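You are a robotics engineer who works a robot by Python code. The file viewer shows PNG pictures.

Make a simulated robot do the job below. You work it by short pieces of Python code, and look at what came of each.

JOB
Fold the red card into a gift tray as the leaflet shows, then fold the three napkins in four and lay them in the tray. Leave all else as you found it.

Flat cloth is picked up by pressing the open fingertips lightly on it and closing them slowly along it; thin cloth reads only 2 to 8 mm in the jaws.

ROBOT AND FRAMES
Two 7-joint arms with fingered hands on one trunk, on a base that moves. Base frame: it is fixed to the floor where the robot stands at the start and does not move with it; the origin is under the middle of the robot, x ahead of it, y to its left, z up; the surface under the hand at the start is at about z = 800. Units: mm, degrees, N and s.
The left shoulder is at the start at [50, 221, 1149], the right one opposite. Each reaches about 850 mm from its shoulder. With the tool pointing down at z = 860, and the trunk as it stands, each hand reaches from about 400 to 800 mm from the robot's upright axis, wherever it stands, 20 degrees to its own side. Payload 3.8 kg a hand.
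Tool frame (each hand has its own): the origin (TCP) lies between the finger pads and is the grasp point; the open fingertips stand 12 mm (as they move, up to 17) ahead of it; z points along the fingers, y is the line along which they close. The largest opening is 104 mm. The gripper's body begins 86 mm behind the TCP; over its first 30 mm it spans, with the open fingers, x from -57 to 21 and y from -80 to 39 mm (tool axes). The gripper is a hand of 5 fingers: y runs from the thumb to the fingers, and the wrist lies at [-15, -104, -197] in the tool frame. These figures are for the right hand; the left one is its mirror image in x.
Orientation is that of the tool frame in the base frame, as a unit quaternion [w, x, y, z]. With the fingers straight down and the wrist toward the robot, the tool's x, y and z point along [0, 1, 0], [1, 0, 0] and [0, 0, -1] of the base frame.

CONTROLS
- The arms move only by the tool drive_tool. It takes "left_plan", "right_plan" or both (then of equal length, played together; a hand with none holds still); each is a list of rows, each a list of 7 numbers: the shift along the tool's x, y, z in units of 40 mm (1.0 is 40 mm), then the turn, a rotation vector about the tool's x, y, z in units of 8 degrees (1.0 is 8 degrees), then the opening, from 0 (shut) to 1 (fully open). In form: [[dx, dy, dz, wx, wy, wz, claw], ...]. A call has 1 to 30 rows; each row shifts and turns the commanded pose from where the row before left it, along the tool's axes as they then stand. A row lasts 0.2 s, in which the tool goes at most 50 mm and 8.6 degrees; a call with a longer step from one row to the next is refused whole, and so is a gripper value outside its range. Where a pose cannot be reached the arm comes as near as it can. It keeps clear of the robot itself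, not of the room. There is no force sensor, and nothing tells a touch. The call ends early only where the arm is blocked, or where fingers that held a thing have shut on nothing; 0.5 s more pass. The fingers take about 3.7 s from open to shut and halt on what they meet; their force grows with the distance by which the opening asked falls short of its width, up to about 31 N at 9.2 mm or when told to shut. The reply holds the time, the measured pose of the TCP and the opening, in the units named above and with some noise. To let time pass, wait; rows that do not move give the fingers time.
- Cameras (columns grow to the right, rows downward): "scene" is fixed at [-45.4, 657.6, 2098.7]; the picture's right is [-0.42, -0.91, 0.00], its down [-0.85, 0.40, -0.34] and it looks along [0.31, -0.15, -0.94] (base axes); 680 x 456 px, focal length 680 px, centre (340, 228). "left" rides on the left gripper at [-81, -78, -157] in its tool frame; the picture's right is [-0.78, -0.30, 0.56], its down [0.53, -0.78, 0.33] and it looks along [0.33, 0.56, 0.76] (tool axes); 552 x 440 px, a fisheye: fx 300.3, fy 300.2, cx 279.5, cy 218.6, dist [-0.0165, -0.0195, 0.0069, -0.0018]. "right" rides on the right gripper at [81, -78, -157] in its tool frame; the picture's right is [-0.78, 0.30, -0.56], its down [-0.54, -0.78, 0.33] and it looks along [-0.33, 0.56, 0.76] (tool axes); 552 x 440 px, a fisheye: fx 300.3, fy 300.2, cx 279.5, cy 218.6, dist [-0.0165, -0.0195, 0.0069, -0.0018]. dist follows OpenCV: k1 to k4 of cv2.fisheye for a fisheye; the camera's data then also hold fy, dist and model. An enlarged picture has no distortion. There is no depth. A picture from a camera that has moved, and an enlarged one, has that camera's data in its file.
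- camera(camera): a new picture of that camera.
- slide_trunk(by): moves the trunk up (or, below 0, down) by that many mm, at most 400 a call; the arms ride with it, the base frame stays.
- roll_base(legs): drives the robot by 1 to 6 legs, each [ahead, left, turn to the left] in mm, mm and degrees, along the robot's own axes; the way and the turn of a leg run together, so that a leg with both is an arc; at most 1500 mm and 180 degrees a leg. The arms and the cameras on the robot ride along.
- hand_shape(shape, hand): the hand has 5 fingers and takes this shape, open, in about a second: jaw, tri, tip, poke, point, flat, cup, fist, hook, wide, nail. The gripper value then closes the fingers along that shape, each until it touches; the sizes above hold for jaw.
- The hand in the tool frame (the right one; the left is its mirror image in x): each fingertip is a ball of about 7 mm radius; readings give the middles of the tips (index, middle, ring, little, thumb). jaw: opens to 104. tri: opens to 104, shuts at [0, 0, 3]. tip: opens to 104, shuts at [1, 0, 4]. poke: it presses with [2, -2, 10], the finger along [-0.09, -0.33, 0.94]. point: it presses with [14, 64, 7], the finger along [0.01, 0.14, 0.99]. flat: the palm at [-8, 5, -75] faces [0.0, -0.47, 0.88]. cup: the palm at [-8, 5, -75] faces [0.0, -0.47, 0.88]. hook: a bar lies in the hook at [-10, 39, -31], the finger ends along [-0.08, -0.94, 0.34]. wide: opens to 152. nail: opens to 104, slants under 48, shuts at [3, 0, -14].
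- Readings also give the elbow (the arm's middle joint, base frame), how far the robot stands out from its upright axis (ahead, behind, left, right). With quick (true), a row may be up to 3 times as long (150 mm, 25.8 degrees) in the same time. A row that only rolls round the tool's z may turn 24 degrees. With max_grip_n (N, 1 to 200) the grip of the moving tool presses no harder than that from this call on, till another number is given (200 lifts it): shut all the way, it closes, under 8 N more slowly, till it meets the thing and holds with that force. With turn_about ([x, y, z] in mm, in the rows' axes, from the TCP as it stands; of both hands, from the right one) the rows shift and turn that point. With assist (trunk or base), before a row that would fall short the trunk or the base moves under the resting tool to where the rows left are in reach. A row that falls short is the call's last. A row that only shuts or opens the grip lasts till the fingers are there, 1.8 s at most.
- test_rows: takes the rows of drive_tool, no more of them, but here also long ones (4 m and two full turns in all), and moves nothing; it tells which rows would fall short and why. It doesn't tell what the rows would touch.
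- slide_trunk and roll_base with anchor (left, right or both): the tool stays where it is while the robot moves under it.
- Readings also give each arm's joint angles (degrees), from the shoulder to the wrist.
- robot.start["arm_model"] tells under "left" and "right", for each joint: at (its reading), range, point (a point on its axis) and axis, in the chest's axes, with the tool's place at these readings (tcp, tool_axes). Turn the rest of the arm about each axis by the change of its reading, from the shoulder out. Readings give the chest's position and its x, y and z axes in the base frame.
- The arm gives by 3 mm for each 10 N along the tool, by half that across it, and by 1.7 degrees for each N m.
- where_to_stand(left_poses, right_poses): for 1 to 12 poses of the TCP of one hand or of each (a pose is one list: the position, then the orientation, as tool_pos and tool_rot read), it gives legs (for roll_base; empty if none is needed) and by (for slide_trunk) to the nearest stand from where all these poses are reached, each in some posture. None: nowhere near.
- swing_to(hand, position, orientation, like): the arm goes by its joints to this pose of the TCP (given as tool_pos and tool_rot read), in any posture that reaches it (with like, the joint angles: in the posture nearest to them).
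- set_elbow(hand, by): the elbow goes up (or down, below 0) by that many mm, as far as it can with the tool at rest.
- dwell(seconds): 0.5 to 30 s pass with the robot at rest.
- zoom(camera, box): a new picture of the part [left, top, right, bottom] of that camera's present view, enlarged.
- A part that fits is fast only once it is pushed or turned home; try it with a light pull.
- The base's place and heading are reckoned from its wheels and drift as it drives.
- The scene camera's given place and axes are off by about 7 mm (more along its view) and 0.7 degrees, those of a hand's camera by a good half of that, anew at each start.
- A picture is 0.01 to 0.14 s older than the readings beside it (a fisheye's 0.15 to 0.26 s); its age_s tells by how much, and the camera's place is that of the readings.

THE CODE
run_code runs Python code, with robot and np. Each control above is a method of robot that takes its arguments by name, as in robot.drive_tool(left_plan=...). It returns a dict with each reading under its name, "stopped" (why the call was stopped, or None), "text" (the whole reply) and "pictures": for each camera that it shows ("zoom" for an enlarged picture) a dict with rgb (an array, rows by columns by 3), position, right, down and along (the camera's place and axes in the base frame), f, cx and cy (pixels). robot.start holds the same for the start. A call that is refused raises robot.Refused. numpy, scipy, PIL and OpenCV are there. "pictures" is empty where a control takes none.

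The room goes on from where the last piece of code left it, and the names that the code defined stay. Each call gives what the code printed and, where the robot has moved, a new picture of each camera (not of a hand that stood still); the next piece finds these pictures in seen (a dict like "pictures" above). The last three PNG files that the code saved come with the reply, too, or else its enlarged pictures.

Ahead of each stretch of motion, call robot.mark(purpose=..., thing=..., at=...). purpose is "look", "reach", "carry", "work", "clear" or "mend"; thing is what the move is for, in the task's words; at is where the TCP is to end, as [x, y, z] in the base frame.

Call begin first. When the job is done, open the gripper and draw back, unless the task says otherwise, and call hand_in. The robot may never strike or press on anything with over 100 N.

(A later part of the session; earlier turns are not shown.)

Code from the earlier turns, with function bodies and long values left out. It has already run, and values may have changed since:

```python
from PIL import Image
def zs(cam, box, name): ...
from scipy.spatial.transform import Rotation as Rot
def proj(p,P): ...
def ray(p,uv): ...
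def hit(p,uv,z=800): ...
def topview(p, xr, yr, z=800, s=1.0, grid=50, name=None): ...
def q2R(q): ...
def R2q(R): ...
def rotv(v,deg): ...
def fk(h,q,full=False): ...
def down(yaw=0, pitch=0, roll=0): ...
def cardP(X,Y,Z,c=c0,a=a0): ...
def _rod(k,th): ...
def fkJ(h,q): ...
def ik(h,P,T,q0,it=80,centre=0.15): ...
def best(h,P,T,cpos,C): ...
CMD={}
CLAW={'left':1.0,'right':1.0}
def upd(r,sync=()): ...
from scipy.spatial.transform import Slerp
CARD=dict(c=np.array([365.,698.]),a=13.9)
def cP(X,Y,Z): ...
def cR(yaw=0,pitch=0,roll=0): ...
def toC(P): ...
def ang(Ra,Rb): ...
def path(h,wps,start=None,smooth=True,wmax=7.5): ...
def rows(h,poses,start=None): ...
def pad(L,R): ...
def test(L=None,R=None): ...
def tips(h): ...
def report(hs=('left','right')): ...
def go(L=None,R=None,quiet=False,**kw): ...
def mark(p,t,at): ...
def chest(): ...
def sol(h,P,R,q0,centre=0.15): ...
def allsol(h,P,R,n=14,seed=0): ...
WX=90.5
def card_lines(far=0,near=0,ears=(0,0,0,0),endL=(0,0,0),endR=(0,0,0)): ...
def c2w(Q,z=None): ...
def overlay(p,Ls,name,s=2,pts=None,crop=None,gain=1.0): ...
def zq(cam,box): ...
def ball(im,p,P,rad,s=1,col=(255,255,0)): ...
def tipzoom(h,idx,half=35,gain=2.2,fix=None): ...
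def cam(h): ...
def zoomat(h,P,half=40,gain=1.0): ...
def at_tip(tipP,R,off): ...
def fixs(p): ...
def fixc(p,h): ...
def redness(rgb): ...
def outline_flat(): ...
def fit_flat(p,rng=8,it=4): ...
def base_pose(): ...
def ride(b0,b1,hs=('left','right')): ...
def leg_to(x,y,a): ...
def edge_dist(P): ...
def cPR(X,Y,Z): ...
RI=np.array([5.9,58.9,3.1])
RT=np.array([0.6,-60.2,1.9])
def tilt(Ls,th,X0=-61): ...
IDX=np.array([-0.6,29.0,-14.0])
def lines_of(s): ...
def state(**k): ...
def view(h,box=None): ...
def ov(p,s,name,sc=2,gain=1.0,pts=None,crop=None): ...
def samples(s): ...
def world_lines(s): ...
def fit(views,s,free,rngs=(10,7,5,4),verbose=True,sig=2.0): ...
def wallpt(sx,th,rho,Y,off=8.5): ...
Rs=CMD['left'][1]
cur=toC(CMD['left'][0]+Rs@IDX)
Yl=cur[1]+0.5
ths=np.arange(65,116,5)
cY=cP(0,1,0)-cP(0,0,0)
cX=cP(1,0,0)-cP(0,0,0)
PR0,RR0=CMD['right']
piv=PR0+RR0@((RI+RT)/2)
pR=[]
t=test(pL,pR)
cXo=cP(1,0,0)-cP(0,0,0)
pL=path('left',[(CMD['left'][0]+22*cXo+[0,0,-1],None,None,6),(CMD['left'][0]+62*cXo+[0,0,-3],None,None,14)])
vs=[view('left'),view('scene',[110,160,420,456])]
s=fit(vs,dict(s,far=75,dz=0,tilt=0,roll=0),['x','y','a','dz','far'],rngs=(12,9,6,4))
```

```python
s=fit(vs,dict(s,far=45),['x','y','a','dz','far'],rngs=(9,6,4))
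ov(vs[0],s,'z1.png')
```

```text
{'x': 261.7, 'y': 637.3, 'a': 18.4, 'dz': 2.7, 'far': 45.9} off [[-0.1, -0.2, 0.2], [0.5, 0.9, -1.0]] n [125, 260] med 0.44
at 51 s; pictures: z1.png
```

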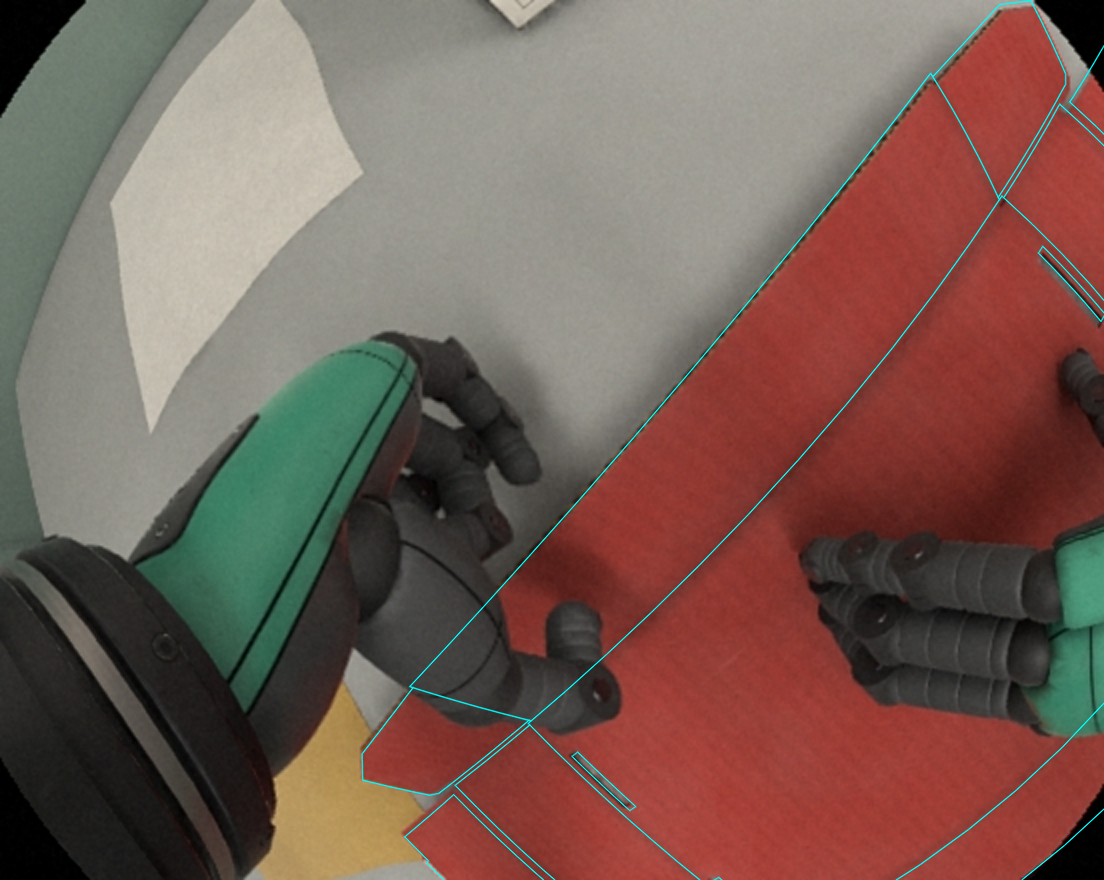

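```python
CARD.update(c=np.array([s['x'],s['y']]),a=s['a']); old=dict(CARD)
PR0,RR0=CMD['right']; piv=PR0+RR0@((RI+RT)/2); pc=toC(piv); cY=cP(0,1,0)-cP(0,0,0); print(pc)
Rflat=rotv(cY,27)@RR0
CARD.update(c=np.array([291.,648.]),a=8.2)
Rn=rotv([0,0,1],CARD['a']-old['a'])@Rflat
pivn=cP(pc[0]+3.3,pc[1],pc[2]+1.0)
n=10; pR=[]
SL=Slerp([0,1],Rot.from_matrix(np.array([RR0,Rn])))
for i in range(1,n+1):
    f=i/n; Rr=SL(f).as_matrix(); pR.append((at_tip(piv+(pivn-piv)*f,Rr,(RI+RT)/2),Rr,1.0))
Rs=cR(-5,-24)
pL=path('left',[(at_tip(cP(175,58,845),Rs,IDX),Rs,None,15,5),(at_tip(cP(168,60,835),Rs,IDX),Rs,None,15,5)])
mark('mend','red card (slide it back square)',pR[-1][0])
t=test(pL,pR)
if 'short' not in t['text']: go(pL,pR)
vs=[view('left'),view('scene',[110,160,420,456])]
s=fit(vs,state(far=46,dz=1),['x','y','a','dz','far'],rngs=(14,9,6,4))
ov(vs[1],s,'z1.png')
```

```text
[ 35.2 -50.2 806.5]
test 10 rows: every row is in reach
left fingertips at the last pose, as now bent (base frame): [[448.0, 731.0, 835.0], [431.0, 740.0, 879.0], [431.0, 756.0, 887.0], [432.0, 767.0, 894.0], [395.0, 728.0, 860.0]]
right fingertips at the last pose, as now bent (base frame): [[332.0, 662.0, 806.0], [349.0, 664.0, 806.0], [366.0, 666.0, 811.0], [380.0, 664.0, 831.0], [342.0, 546.0, 812.0]]
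t 54.2
left pos [416.5 729.6 834.1] card [135.9  62.9 834.1] meas-cmd [-0.1 -0.6  0.1] rot err 0.5 grip 44.1 nail
   tips(tool) [[-1.2, 28.7, -13.7], [9.2, -4.2, -47.7], [24.5, -6.5, -55.1], [36.2, -8.2, -62.8], [-0.4, -30.0, -14.3]]
   tips(card) [[167.4, 58.7, 834.8], [152.5, 70.5, 879.3], [154.9, 85.6, 887.0], [157.6, 97.1, 894.8], [114.5, 64.4, 859.5]]
   q [47.8, 12.3, -30.5, 63.3, 25.0, -86.6, 19.3] elbow [84.0, 824.0, 1032.9]
right pos [339.4 607.5 818.6] card [ 42.1 -47.  818.6] meas-cmd [0.1 2.9 8.4] rot err 1.7 grip 95.5 jaw
   tips(tool) [[3.9, 49.3, 5.3], [-10.1, 59.4, 4.0], [-27.8, 59.3, -0.3], [-43.1, 57.5, -18.4], [-0.5, -60.3, 2.1]]
   tips(card) [[43.5, 2.4, 813.0], [58.3, 11.1, 815.2], [75.6, 9.3, 820.6], [89.4, 6.1, 839.7], [36.8, -107.1, 816.6]]
   q [45.9, 16.0, -53.7, 75.8, 66.9, -65.3, -51.7] elbow [108.0, 277.2, 1021.9]
{'x': 301.6, 'y': 647.0, 'a': 8.7, 'dz': -1.4, 'far': 60.1} off [[0.5, 0.2, 0.2], [-2.1, -1.0, -0.7]] n [24, 53] med 0.8
at 54 s; pictures: scene, right, left, z1.png
```

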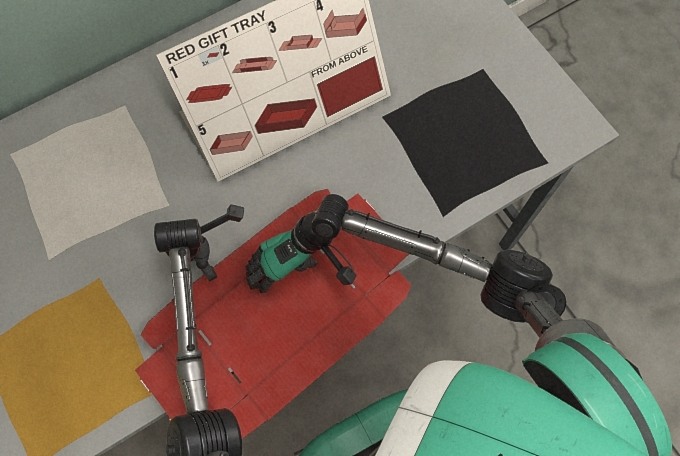

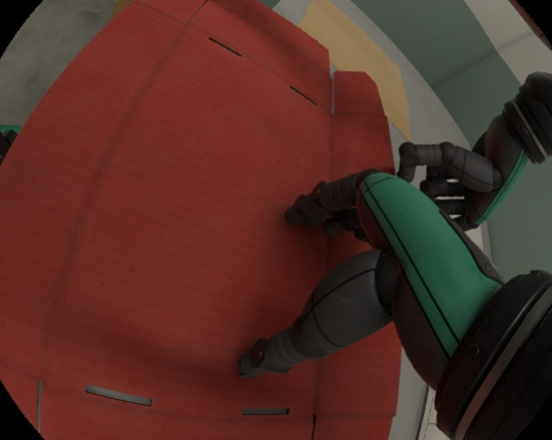

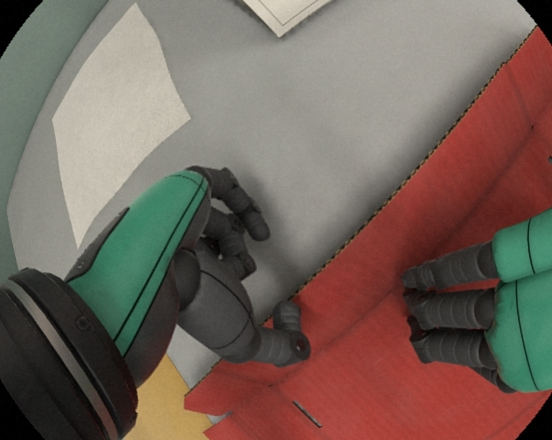

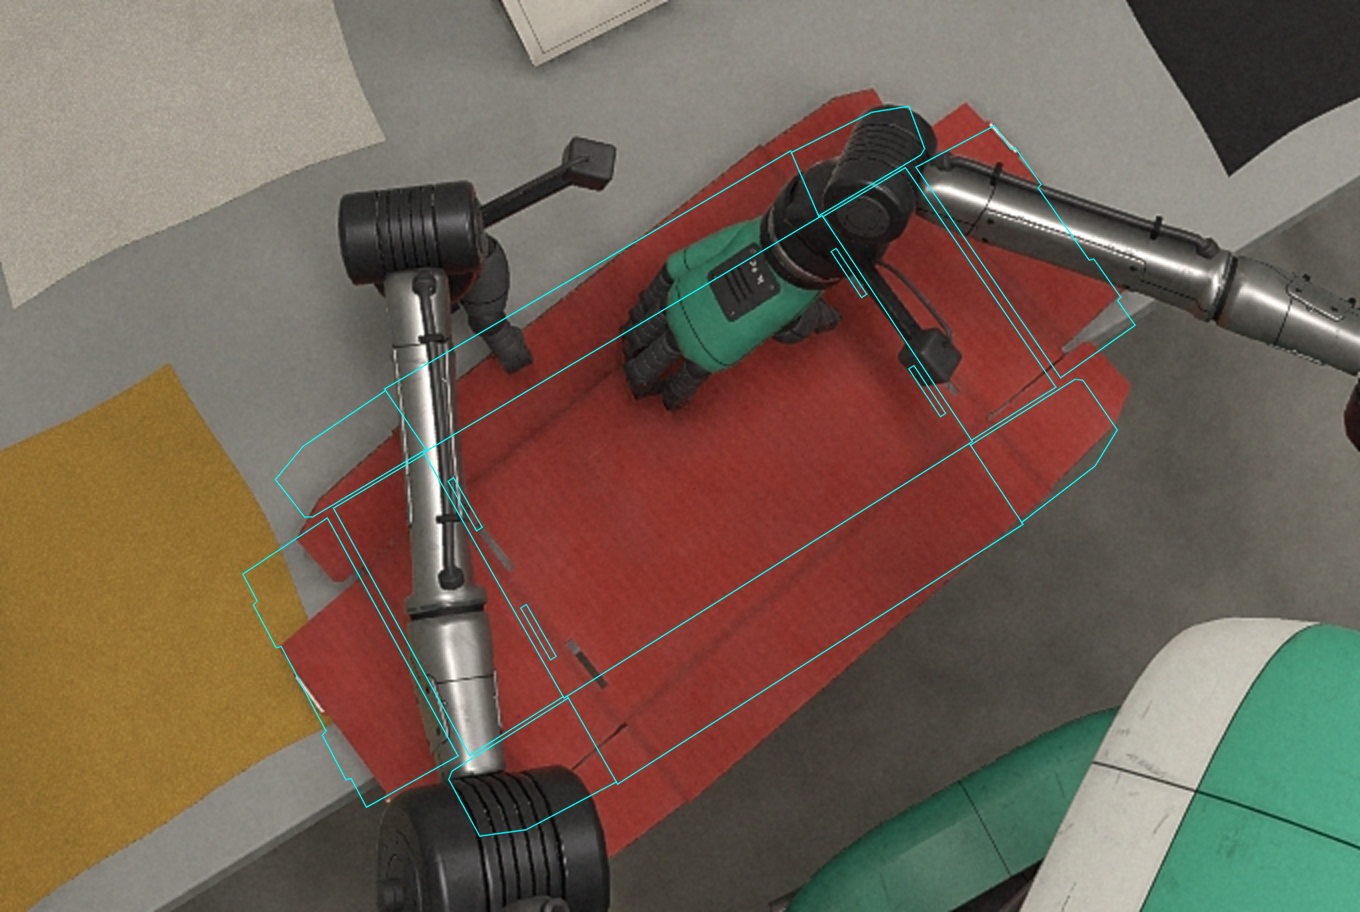

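```python
s=fit(vs,state(x=286,y=640,a=17,far=46,dz=1),['x','y','a','dz','far'],rngs=(12,9,6,4))
CARD.update(c=np.array([s['x'],s['y']]),a=s['a']); old=dict(CARD)
ROFF=np.array([1.,8.0,5.0])
RMID=np.array([-1.5,-0.5,2.7])   # middle of the contact points of the open jaw
Rhold=cR(90,1.0)
Ph=at_tip(cPR(-10,-45,807),Rhold,RMID)
p1=path('right',[(CMD['right'][0]+[0,0,19],None,None,8),(Ph+[0,0,10],Rhold,None,16),(Ph+[0,0,-3.5],None,None,4.5)])
CARD.update(c=np.array([293.,648.]),a=8.2)
Rh2=cR(90,1.0); Ph2=at_tip(cPR(-10,-45,807),Rh2,RMID)
p2=path('right',[(Ph2+[0,0,-3.5],Rh2,None,5,6)],start=p1[-1])
mark('mend','red card (turn it square)',Ph2)
go(None,p1+p2)
vs=[view('left'),view('scene',[110,160,420,456])]
s=fit(vs,state(far=46,dz=1),['x','y','a','dz','far'],rngs=(14,9,6,4))
ov(vs[1],s,'z1.png')
```

```text
{'x': 288.2, 'y': 638.3, 'a': 16.6, 'dz': 0.6, 'far': 45.7} off [[0.0, 0.2, -0.2], [-0.1, -0.9, 0.7]] n [90, 235] med 0.38
t 58.2
right pos [289.7 611.6 816.6] card [ -8.5 -35.6 816.6] meas-cmd [0.7 1.3 5.4] rot err 1.2 grip 99.0 jaw
   tips(tool) [[6.1, 54.9, 3.9], [-11.6, 60.2, 3.8], [-27.8, 59.3, -0.3], [-43.1, 57.5, -18.4], [-0.5, -59.0, 0.9]]
   tips(card) [[-14.8, 19.4, 814.6], [2.9, 24.8, 815.0], [19.0, 23.8, 819.2], [34.2, 21.5, 837.4], [-7.6, -94.5, 813.6]]
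   q [42.0, 18.3, -53.7, 82.5, 70.3, -68.4, -53.6] elbow [93.0, 264.8, 1010.1]
{'x': 299.3, 'y': 648.0, 'a': 12.5, 'dz': 0.9, 'far': 55.0} off [[0.4, 0.4, 0.2], [-1.7, -1.6, -0.8]] n [37, 102] med 0.87
at 58 s; pictures: scene, right, z1.png
```

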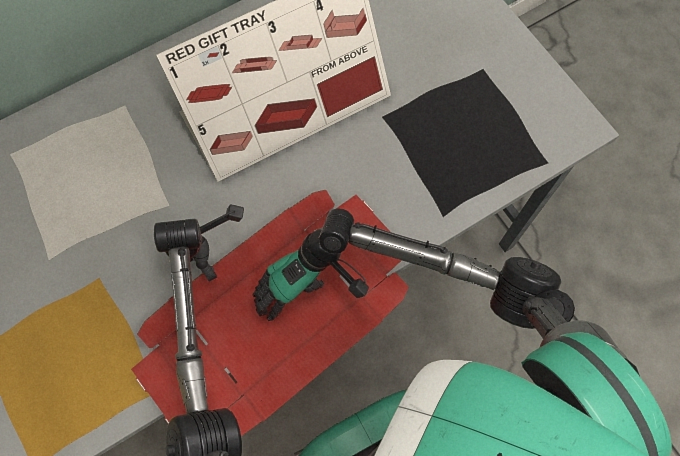

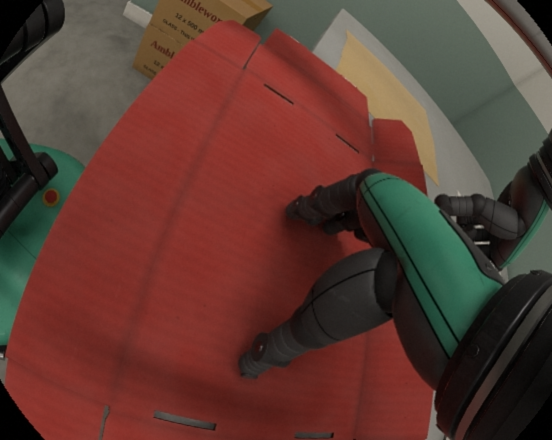

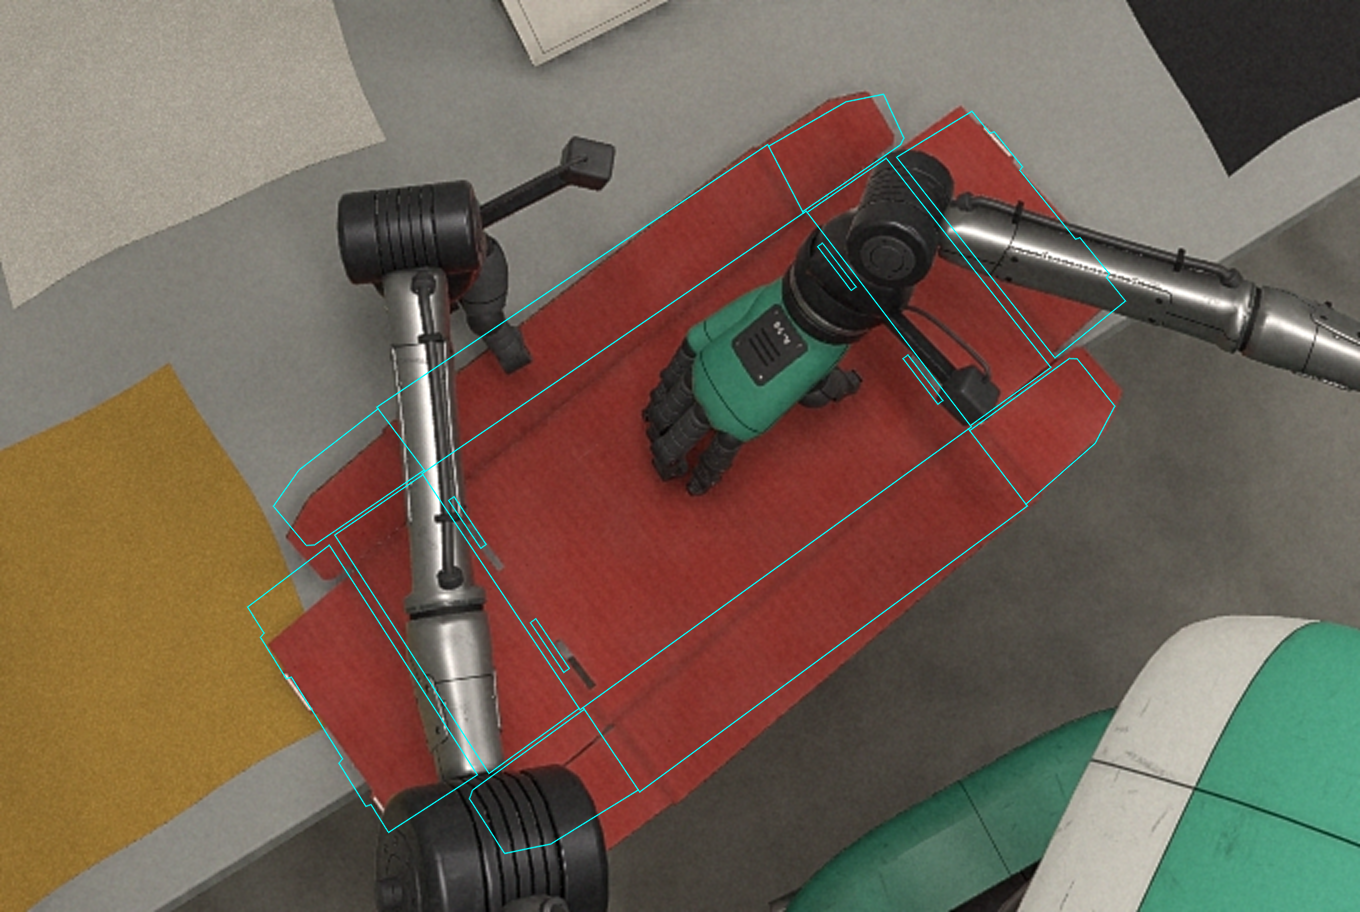

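```python
s=fit(vs,state(x=291,y=644,a=16,far=46,dz=1),['x','y','a','dz','far'],rngs=(9,6,4))
CARD.update(c=np.array([s['x'],s['y']]),a=s['a']); report(['right'])
def wallpt(sx,th,rho,Y,off=10):
    t=np.radians(th); return cP(sx*(WX+rho*np.cos(t)+off*np.sin(t)),Y,800+rho*np.sin(t)-off*np.cos(t))
Rs=cR(-8,-24); Yl=66
p0=path('left',[(at_tip(wallpt(1,34,54,Yl)+8*(cP(1,0,0)-cP(0,0,0)),Rs,IDX),Rs,None,12),(at_tip(wallpt(1,42,50,Yl),Rs,IDX),Rs,None,6)])
arc=[(at_tip(wallpt(1,th,np.interp(th,[46,88,140],[50,46.5,48]),Yl,off=np.interp(th,[80,135],[10,13])),Rs,IDX),Rs,CLAW['left']) for th in np.arange(49,120,7)]
pL=p0+arc
pR=path('right',[(CMD['right'][0]+[0,0,-4],None,None,1.5)])
mark('work','red card (far long wall)',pL[-1][0])
t=test(pL,pR)
if 'short' not in t['text']: go(pL,pR)
vs=[view('left'),view('scene',[110,160,420,456]),view('right')]
s=fit(vs,dict(s,far=110),['x','y','a','dz','far'],rngs=(12,9,6,4))
ov(vs[0],s,'z1.png')
```

```text
{'x': 289.4, 'y': 644.6, 'a': 16.0, 'dz': 0.9, 'far': 45.5} off [[-0.1, 0.3, -0.1], [0.3, -1.2, 0.4]] n [88, 249] med 0.39
right pos [289.7 611.6 816.6] card [ -8.8 -31.8 816.6] meas-cmd [0.7 1.3 5.4] rot err 1.2 grip 99.0 jaw
   tips(tool) [[6.1, 54.9, 3.9], [-11.6, 60.2, 3.8], [-27.8, 59.3, -0.3], [-43.1, 57.5, -18.4], [-0.5, -59.0, 0.9]]
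   tips(card) [[-7.6, 23.5, 814.6], [10.6, 26.5, 815.0], [26.5, 23.3, 819.2], [41.2, 18.9, 837.4], [-16.0, -90.3, 813.6]]
   q [42.0, 18.3, -53.7, 82.5, 70.3, -68.4, -53.6] elbow [93.0, 264.8, 1010.1]
test 18 rows: every row is in reach
left fingertips at the last pose, as now bent (base frame): [[346.0, 729.0, 848.0], [328.0, 737.0, 892.0], [326.0, 753.0, 900.0], [327.0, 764.0, 907.0], [293.0, 722.0, 873.0]]
right fingertips at the last pose, as now bent (base frame): [[276.0, 664.0, 805.0], [292.0, 671.0, 805.0], [309.0, 674.0, 809.0], [324.0, 673.0, 828.0], [298.0, 552.0, 806.0]]
t 62.3
left pos [317.1 726.2 849. ] card [ 49.2  70.8 849. ] meas-cmd [2.8 0.5 2.7] rot err 0.6 grip 46.2 nail
   tips(tool) [[-0.6, 32.3, -13.2], [9.2, -4.2, -47.7], [24.5, -6.5, -55.1], [36.2, -8.2, -62.8], [-0.4, -30.0, -14.3]]
   tips(card) [[83.6, 65.4, 848.3], [65.4, 77.8, 894.5], [68.3, 92.8, 902.2], [71.4, 104.2, 909.9], [27.4, 73.4, 874.0]]
   q [30.0, 21.9, -28.2, 96.9, 24.4, -98.0, 32.9] elbow [6.9, 866.9, 987.1]
right pos [289.  612.9 816.4] card [ -9.1 -30.3 816.4] meas-cmd [0.  2.6 9.2] rot err 1.6 grip 102.5 jaw
   tips(tool) [[5.6, 59.1, 2.9], [-11.3, 58.9, 3.9], [-27.8, 59.3, -0.3], [-43.1, 57.5, -18.4], [-0.1, -59.0, 1.9]]
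   tips(card) [[-7.0, 29.1, 815.9], [9.7, 26.7, 815.1], [26.1, 24.8, 819.5], [40.7, 20.3, 837.6], [-16.6, -88.7, 812.1]]
   q [41.8, 18.2, -53.6, 82.4, 70.5, -68.2, -54.0] elbow [93.0, 264.8, 1010.1]
{'x': 286.3, 'y': 643.0, 'a': 16.9, 'dz': 2.6, 'far': 106.1} off [[-0.6, -0.5, 0.4], [1.3, 0.0, -1.1], [1.2, 1.9, -0.5]] n [144, 299, 153] med 0.52
at 62 s; pictures: scene, right, left, z1.png
```

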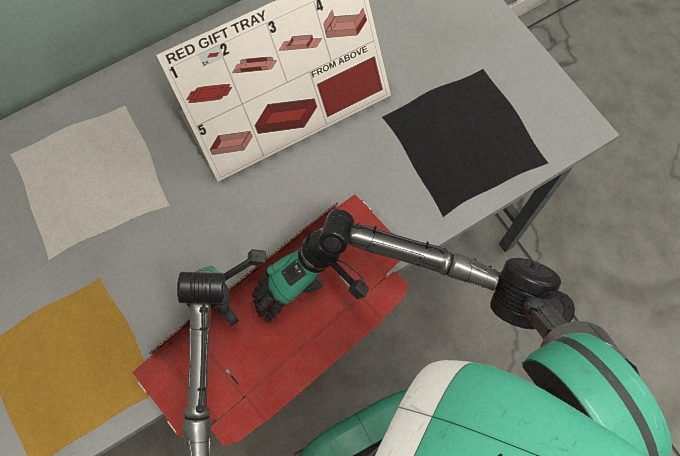

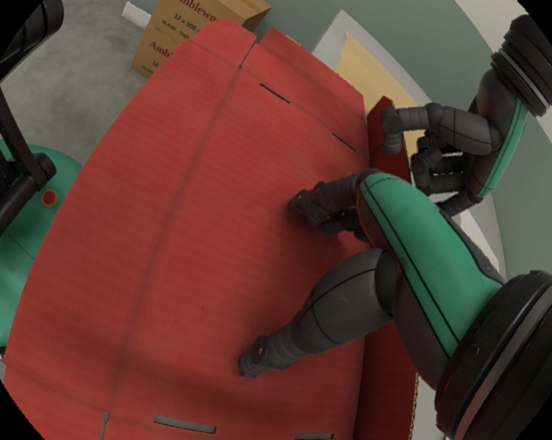

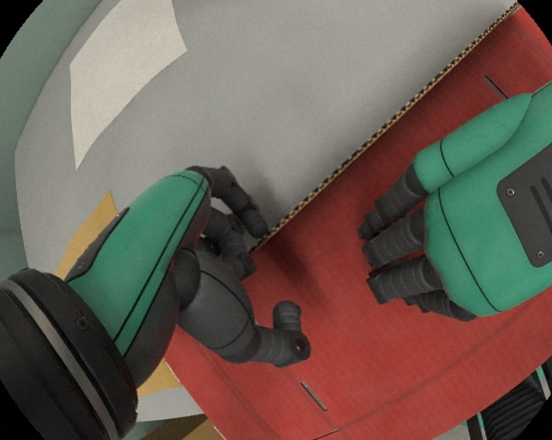

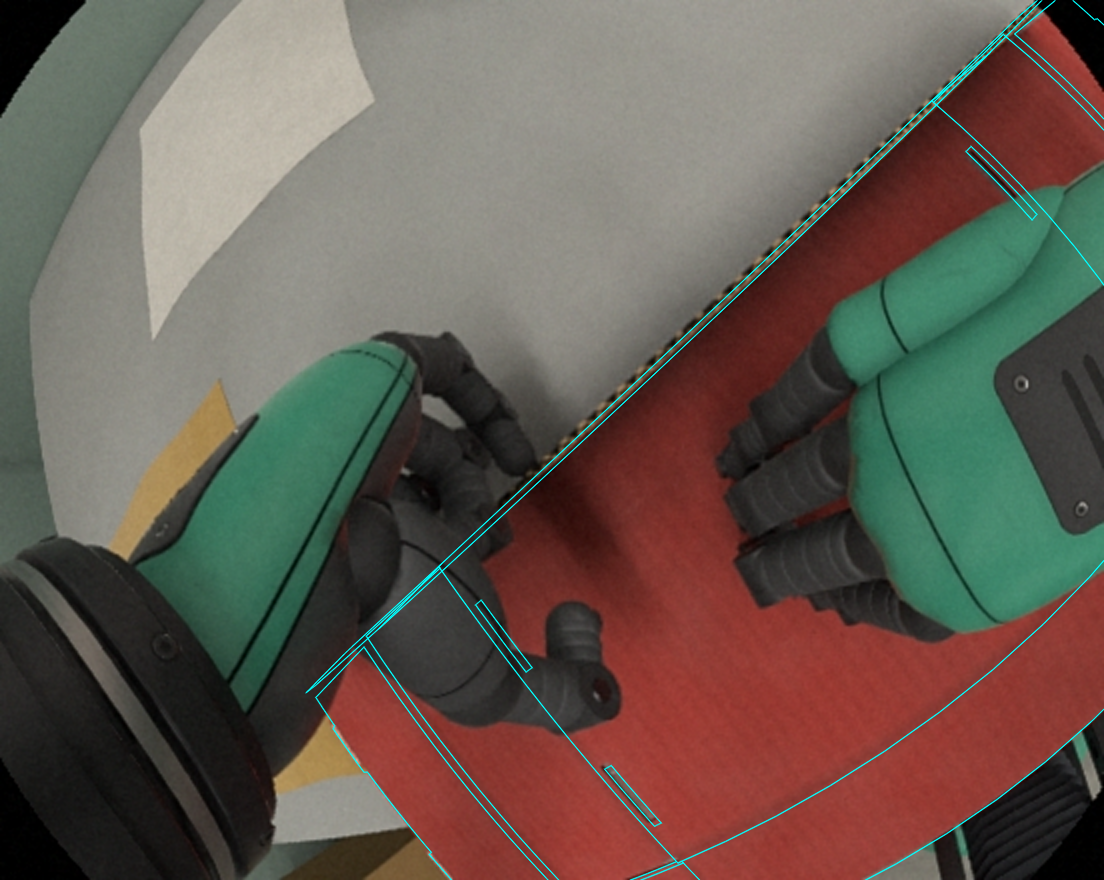

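```python
CARD.update(c=np.array([s['x'],s['y']]),a=s['a'])
cur=toC(CMD['left'][0]+Rs@IDX); print(cur); Yl=cur[1]
ths=np.arange(120,151,6)
pL=[(at_tip(wallpt(1,th,np.interp(th,[115,150],[47,48]),Yl,off=np.interp(th,[80,135],[10,13])),Rs,IDX),Rs,CLAW['left']) for th in ths]
PR0,RR0=CMD['right']; mid=(RI+RT)/2; piv=PR0+RR0@mid; pR=[]
for i in range(len(ths)):
    f=min(1,(i+1)/3); Rr=RR0@rotv([0,1,0],-14*f); pR.append((at_tip(piv+1.7*f*RR0[:,0]+[0,0,0.5*f],Rr,mid),Rr,1.0))
mark('work','red card (far long wall)',pL[-1][0])
t=test(pL,pR)
if 'short' not in t['text']: go(pL,pR)
vs=[view('left'),view('scene',[110,160,420,456]),view('right')]
s=fit(vs,dict(s,far=136),['x','y','a','dz','far'],rngs=(12,9,6,4))
ov(vs[0],s,'z1.png'); ov(vs[2],s,'z2.png',gain=1.6)
```

```text
[ 82.6  65.4 847.3]
test 6 rows: every row is in reach
left fingertips at the last pose, as now bent (base frame): [[322.0, 721.0, 835.0], [302.0, 729.0, 880.0], [300.0, 745.0, 888.0], [301.0, 756.0, 895.0], [267.0, 714.0, 861.0]]
right fingertips at the last pose, as now bent (base frame): [[274.0, 668.0, 806.0], [291.0, 670.0, 809.0], [306.0, 673.0, 817.0], [316.0, 671.0, 839.0], [296.0, 552.0, 806.0]]
t 64.2
left pos [292.  719.5 837.7] card [ 27.7  71.6 837.7] meas-cmd [3.7 1.7 3.4] rot err 0.6 grip 43.4 nail
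   tips(tool) [[-1.0, 27.6, -15.6], [9.2, -4.2, -47.7], [24.5, -6.5, -55.1], [36.2, -8.2, -62.8], [-0.4, -30.0, -14.3]]
   tips(card) [[58.7, 65.8, 841.0], [44.1, 78.3, 883.1], [47.2, 93.2, 890.9], [50.5, 104.6, 898.6], [6.1, 74.4, 862.8]]
   q [25.3, 23.1, -28.4, 102.1, 23.3, -98.0, 35.1] elbow [-14.0, 871.0, 978.0]
right pos [287.1 612.  815.8] card [ -8.2 -29.9 815.8] meas-cmd [0.5 2.1 7.4] rot err 0.8 grip 101.5 jaw
   tips(tool) [[6.7, 58.4, 3.0], [-11.1, 55.9, 3.9], [-27.8, 59.3, -0.3], [-43.1, 57.5, -18.4], [0.4, -57.7, 1.3]]
   tips(card) [[-5.3, 28.8, 812.8], [11.6, 23.7, 816.4], [27.0, 24.6, 824.7], [36.9, 20.7, 846.0], [-16.8, -86.9, 812.8]]
   q [36.7, 23.8, -55.6, 94.9, 58.5, -58.5, -51.5] elbow [69.9, 236.0, 1000.0]
{'x': 283.2, 'y': 641.0, 'a': 18.2, 'dz': 3.7, 'far': 140.0} off [[-0.9, -0.1, 0.0], [0.5, 1.1, -0.6], [3.0, -0.9, 0.6]] n [109, 236, 132] med 0.53
at 64 s; pictures: scene, right, left, z1.png, z2.png
```

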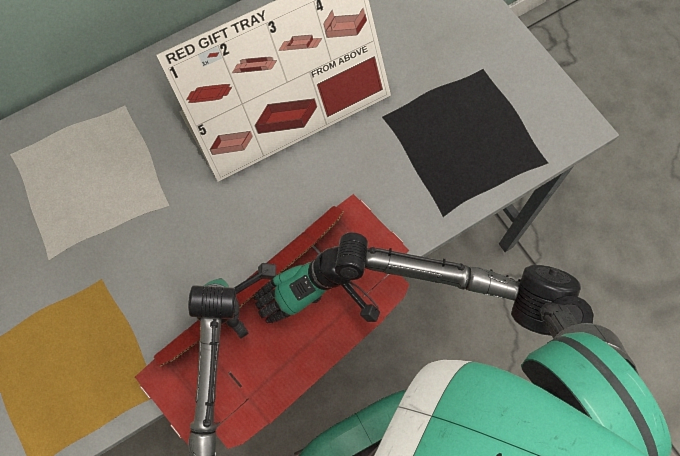

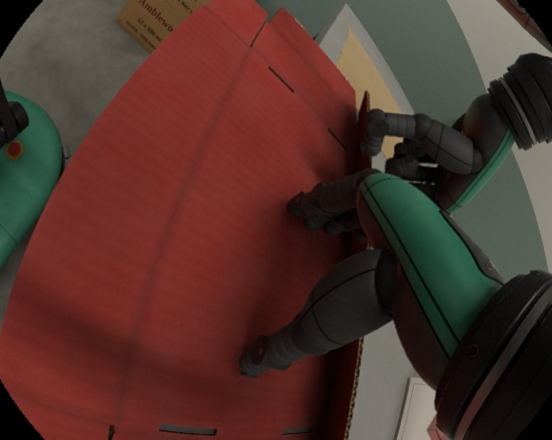

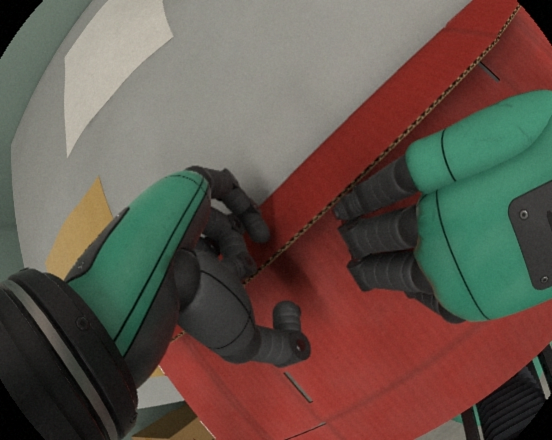

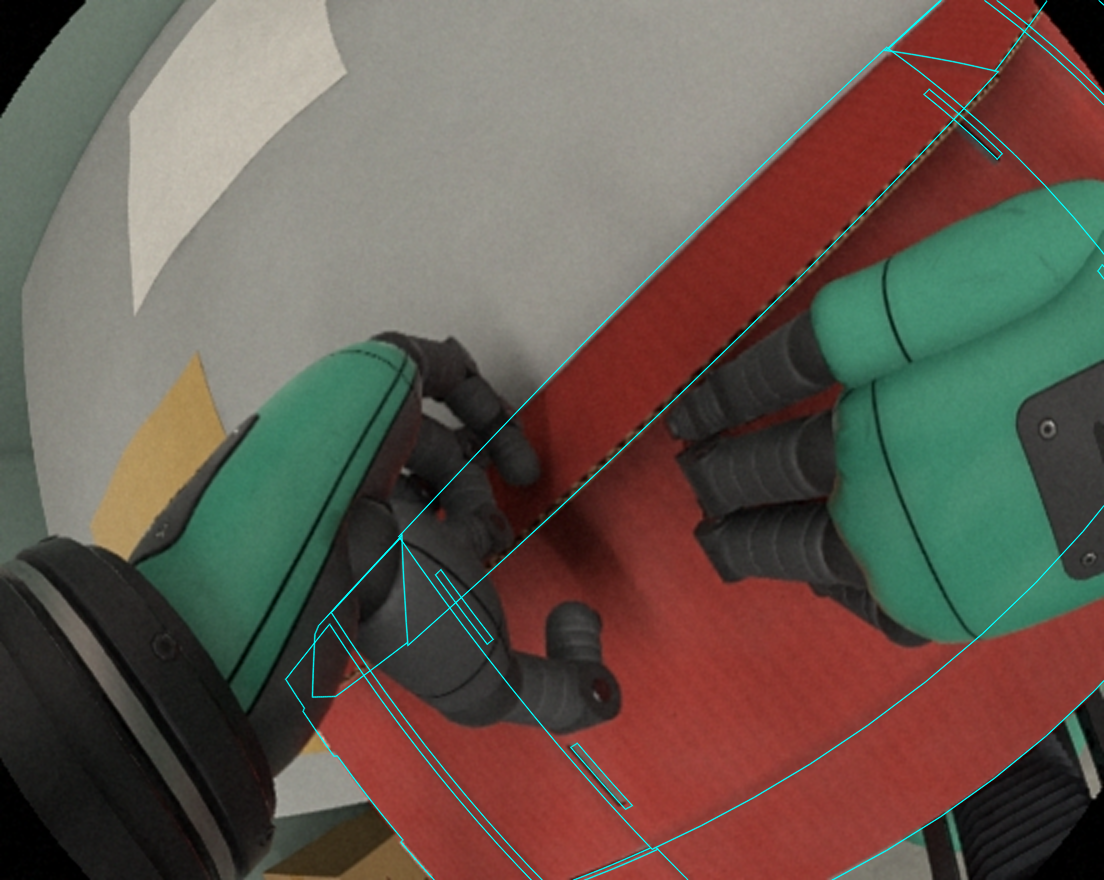

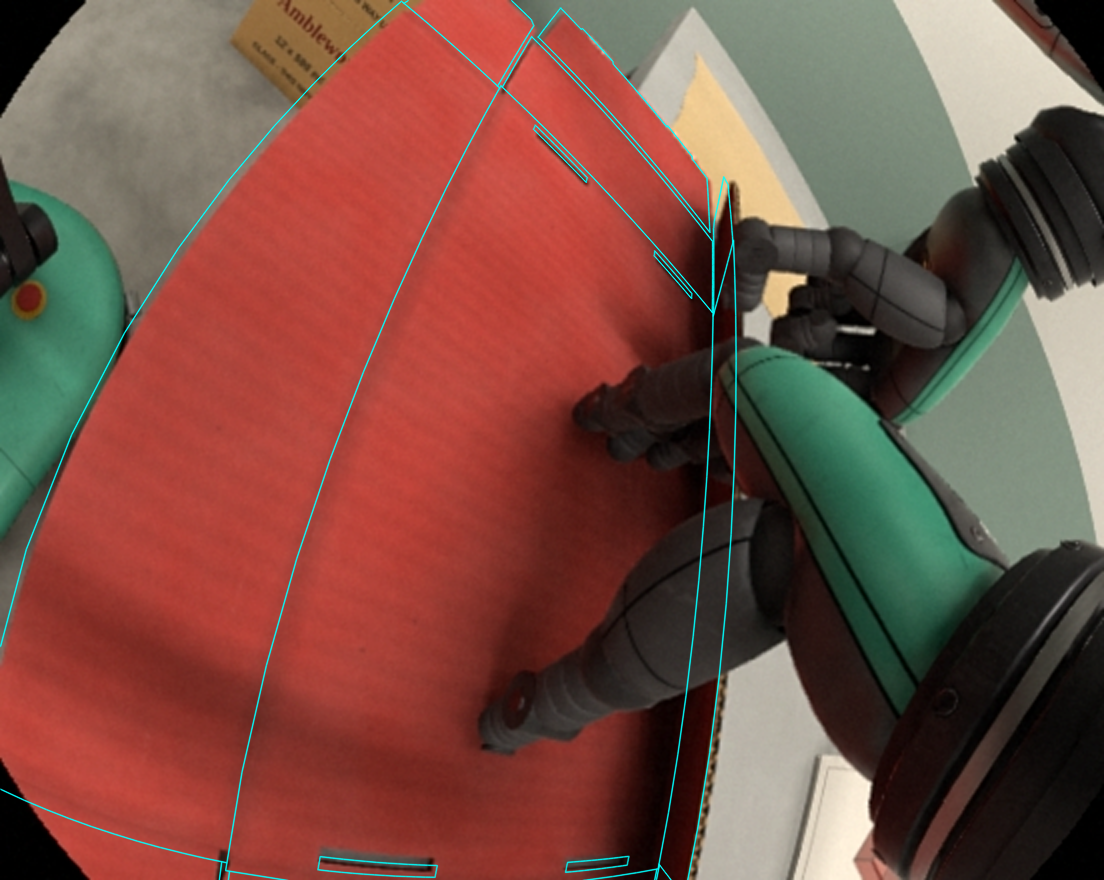

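```python
CARD.update(c=np.array([s['x'],s['y']]),a=s['a'])
cur=toC(CMD['left'][0]+Rs@IDX); Yl=cur[1]
pL=[(at_tip(wallpt(1,th,50,Yl,off=np.interp(th,[80,135],[11,13])),Rs,IDX),Rs,CLAW['left']) for th in np.arange(138,60,-12)]
mark('clear','red card (far long wall)',pL[-1][0]); go(pL)
vs=[view('left'),view('scene',[110,160,420,456]),view('right')]
for f0 in(72,82,92):
    s1=fit(vs[:2],dict(s,far=f0,dz=1),['x','y','a','dz','far'],rngs=(8,6,4))
ov(vs[0],s1,'z1.png')
```

```text
t 66.1
left pos [347.5 736.9 843.2] card [ 91.   71.  843.2] meas-cmd [1.7 0.3 3. ] rot err 0.3 grip 44.1 nail
   tips(tool) [[-0.8, 29.2, -14.0], [9.4, -3.3, -47.5], [24.5, -6.5, -55.1], [36.2, -8.2, -62.8], [-0.4, -30.0, -14.3]]
   tips(card) [[122.7, 64.4, 844.2], [108.6, 77.3, 888.0], [111.5, 92.1, 896.3], [115.1, 103.3, 904.0], [69.6, 74.5, 868.4]]
   q [34.6, 20.1, -28.2, 88.0, 24.8, -95.1, 29.4] elbow [28.0, 860.0, 996.9]
{'x': 281.8, 'y': 641.4, 'a': 18.3, 'dz': 2.3, 'far': 69.2} off [[-0.5, -0.2, 0.3], [2.1, 0.7, -1.3]] n [98, 266] med 0.49
{'x': 285.7, 'y': 642.2, 'a': 18.2, 'dz': 2.7, 'far': 74.6} off [[0.4, 0.0, 0.4], [-1.8, -0.2, -1.8]] n [109, 209] med 0.54
{'x': 281.8, 'y': 641.4, 'a': 18.3, 'dz': 2.4, 'far': 95.3} off [[-0.5, -0.2, 0.2], [2.0, 0.6, -1.0]] n [72, 199] med 0.41
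at 66 s; pictures: scene, right, left, z1.png
```

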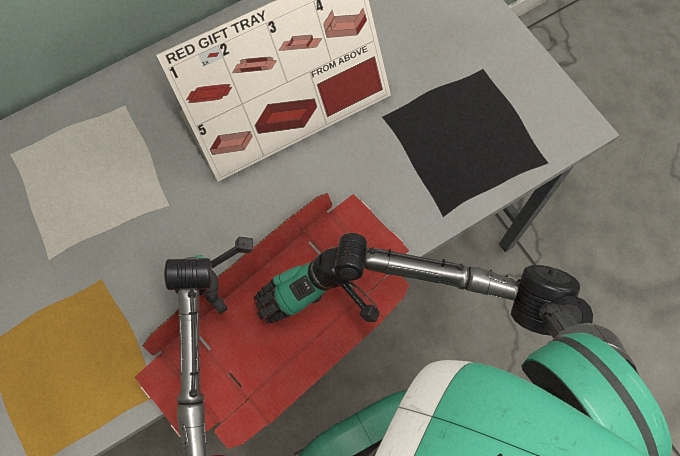

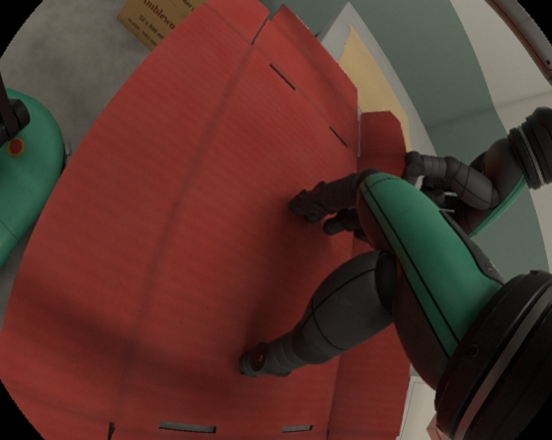

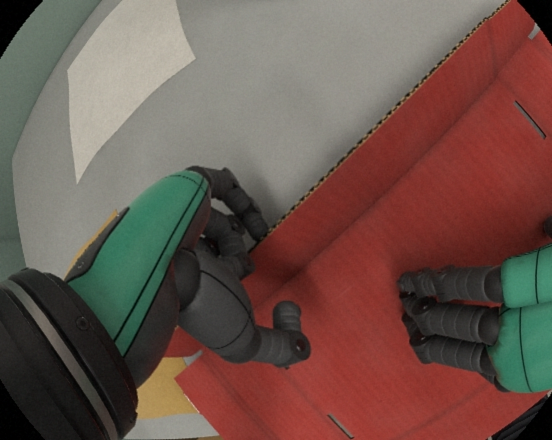

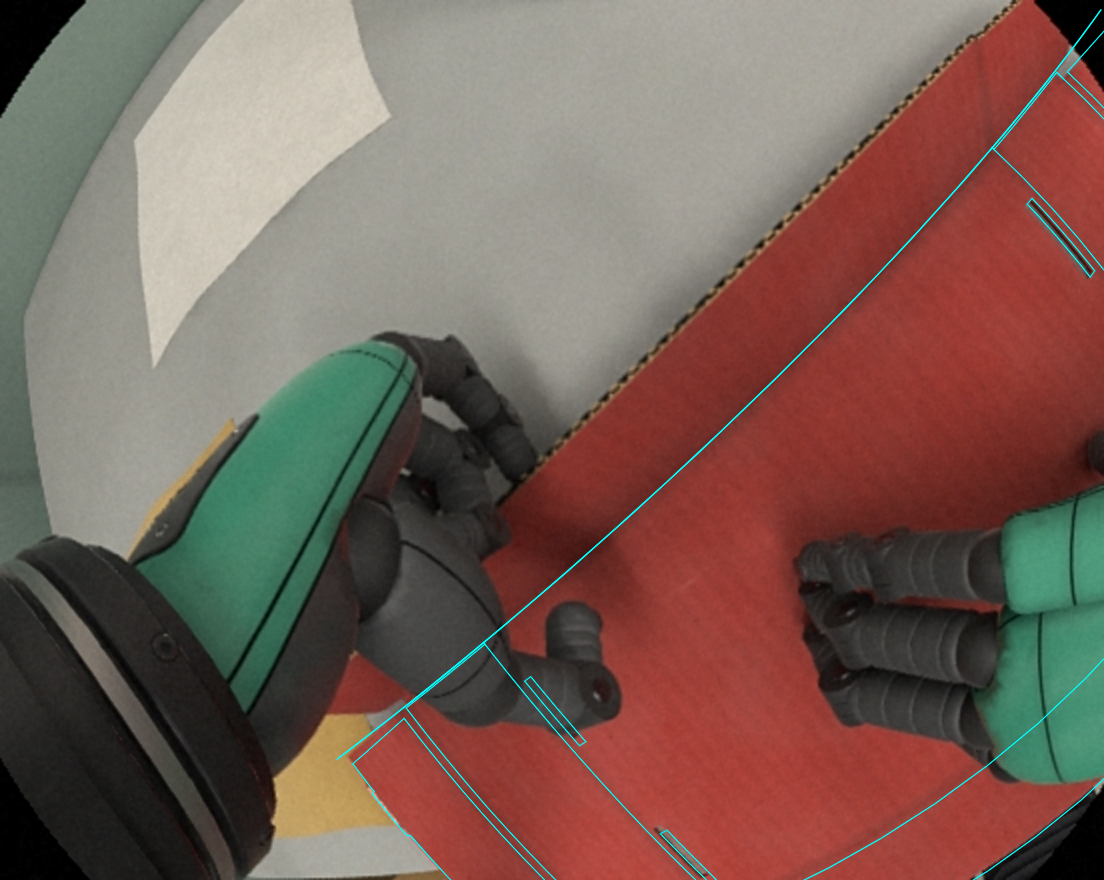

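```python
pL=[(at_tip(wallpt(1,th,50,Yl,off=11),Rs,IDX),Rs,CLAW['left']) for th in (58,50)]
mark('clear','red card (far long wall)',pL[-1][0]); go(pL)
vs=[view('left'),view('scene',[110,160,420,456]),view('right')]
for f0 in(60,68):
    s1=fit(vs[:2],dict(s,x=282,y=641.3,far=f0,dz=2),['x','y','a','dz','far'],rngs=(8,6,4))
ov(vs[0],s1,'z1.png')
```

```text
t 67.2
left pos [359.8 741.4 835.8] card [104.1  71.4 835.8] meas-cmd [4.4 1.6 5.6] rot err 0.7 grip 44.1 nail
   tips(tool) [[-0.8, 29.2, -14.0], [9.3, -2.2, -48.1], [24.5, -6.5, -55.1], [36.2, -8.2, -62.8], [-0.4, -30.0, -14.3]]
   tips(card) [[135.8, 64.8, 837.1], [122.6, 77.4, 880.8], [124.2, 92.5, 889.0], [127.7, 103.8, 896.8], [82.6, 74.9, 860.8]]
   q [35.9, 19.4, -28.3, 84.2, 24.4, -92.7, 28.2] elbow [34.1, 856.9, 999.9]
{'x': 282.4, 'y': 642.1, 'a': 18.3, 'dz': 0.8, 'far': 53.9} off [[-0.4, 0.0, 0.1], [1.5, -0.2, -0.3]] n [90, 271] med 0.48
{'x': 285.8, 'y': 643.6, 'a': 18.3, 'dz': 0.9, 'far': 60.2} off [[0.5, 0.4, 0.2], [-1.9, -1.6, -0.7]] n [94, 214] med 0.49
at 67 s; pictures: scene, left, z1.png
```

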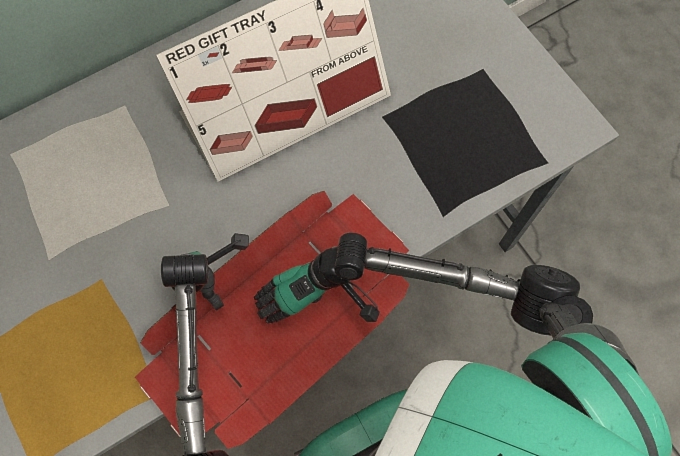

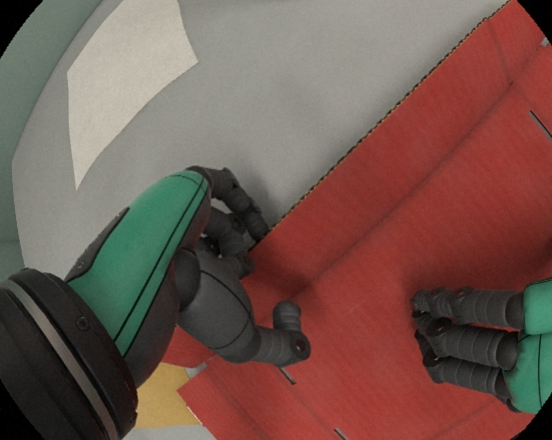

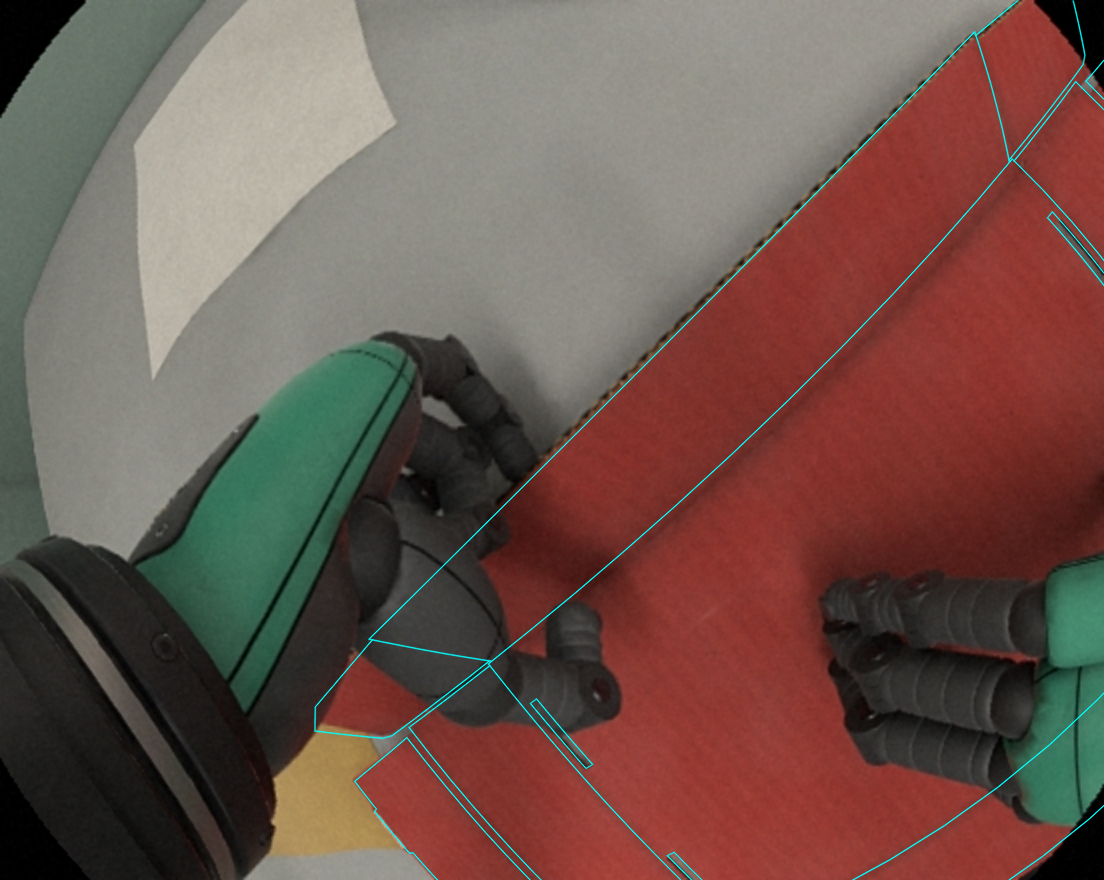

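```python
T=tips('left')
z=zoomat('right',T[0]-ROFF*0+[0,0,10],half=50,gain=1.8); Image.fromarray(z['rgb']).save('z2.png')
cX=cP(1,0,0)-cP(0,0,0)
P0=CMD['left'][0]
pL=path('left',[(P0+9*cX+[0,0,12],None,None,5),(P0+34*cX+[0,0,16],None,None,9)])
mark('clear','red card (far long wall)',pL[-1][0]); go(pL)
vs=[view('left'),view('scene',[110,160,420,456]),view('right')]
for f0 in(50,60,70,80):
    s1=fit(vs[:2],dict(s,x=282,y=641.8,far=f0,dz=1),['x','y','a','dz','far'],rngs=(7,5,4))
```

```text
t 71.1
left pos [387.2 749.8 846.5] card [132.8  70.8 846.5] meas-cmd [-0.5 -0.6  0.3] rot err 0.2 grip 44.1 nail
   tips(tool) [[-0.8, 29.2, -14.0], [9.4, -3.8, -47.1], [24.5, -6.5, -55.1], [36.2, -8.2, -62.8], [-0.4, -30.0, -14.3]]
   tips(card) [[164.5, 64.2, 847.3], [150.0, 77.2, 891.1], [153.5, 91.9, 899.5], [157.2, 103.1, 907.2], [111.5, 74.3, 871.8]]
   q [41.7, 17.4, -28.2, 76.1, 25.2, -92.0, 25.2] elbow [57.8, 849.1, 1016.9]
{'x': 282.4, 'y': 642.2, 'a': 18.3, 'dz': 0.4, 'far': 55.4} off [[-0.4, 0.1, -0.1], [1.6, -0.2, 0.5]] n [84, 260] med 0.44
{'x': 282.5, 'y': 642.0, 'a': 18.3, 'dz': 0.6, 'far': 55.5} off [[-0.4, 0.0, -0.1], [1.5, -0.1, 0.4]] n [89, 264] med 0.45
{'x': 285.8, 'y': 643.2, 'a': 18.3, 'dz': 0.6, 'far': 75.7} off [[0.4, 0.3, 0.1], [-1.8, -1.3, -0.4]] n [45, 202] med 0.4
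{'x': 286.0, 'y': 643.1, 'a': 18.3, 'dz': 0.6, 'far': 84.6} off [[0.5, 0.3, 0.1], [-1.9, -1.2, -0.4]] n [43, 203] med 0.39
at 71 s; pictures: scene, right, left, z2.png
```

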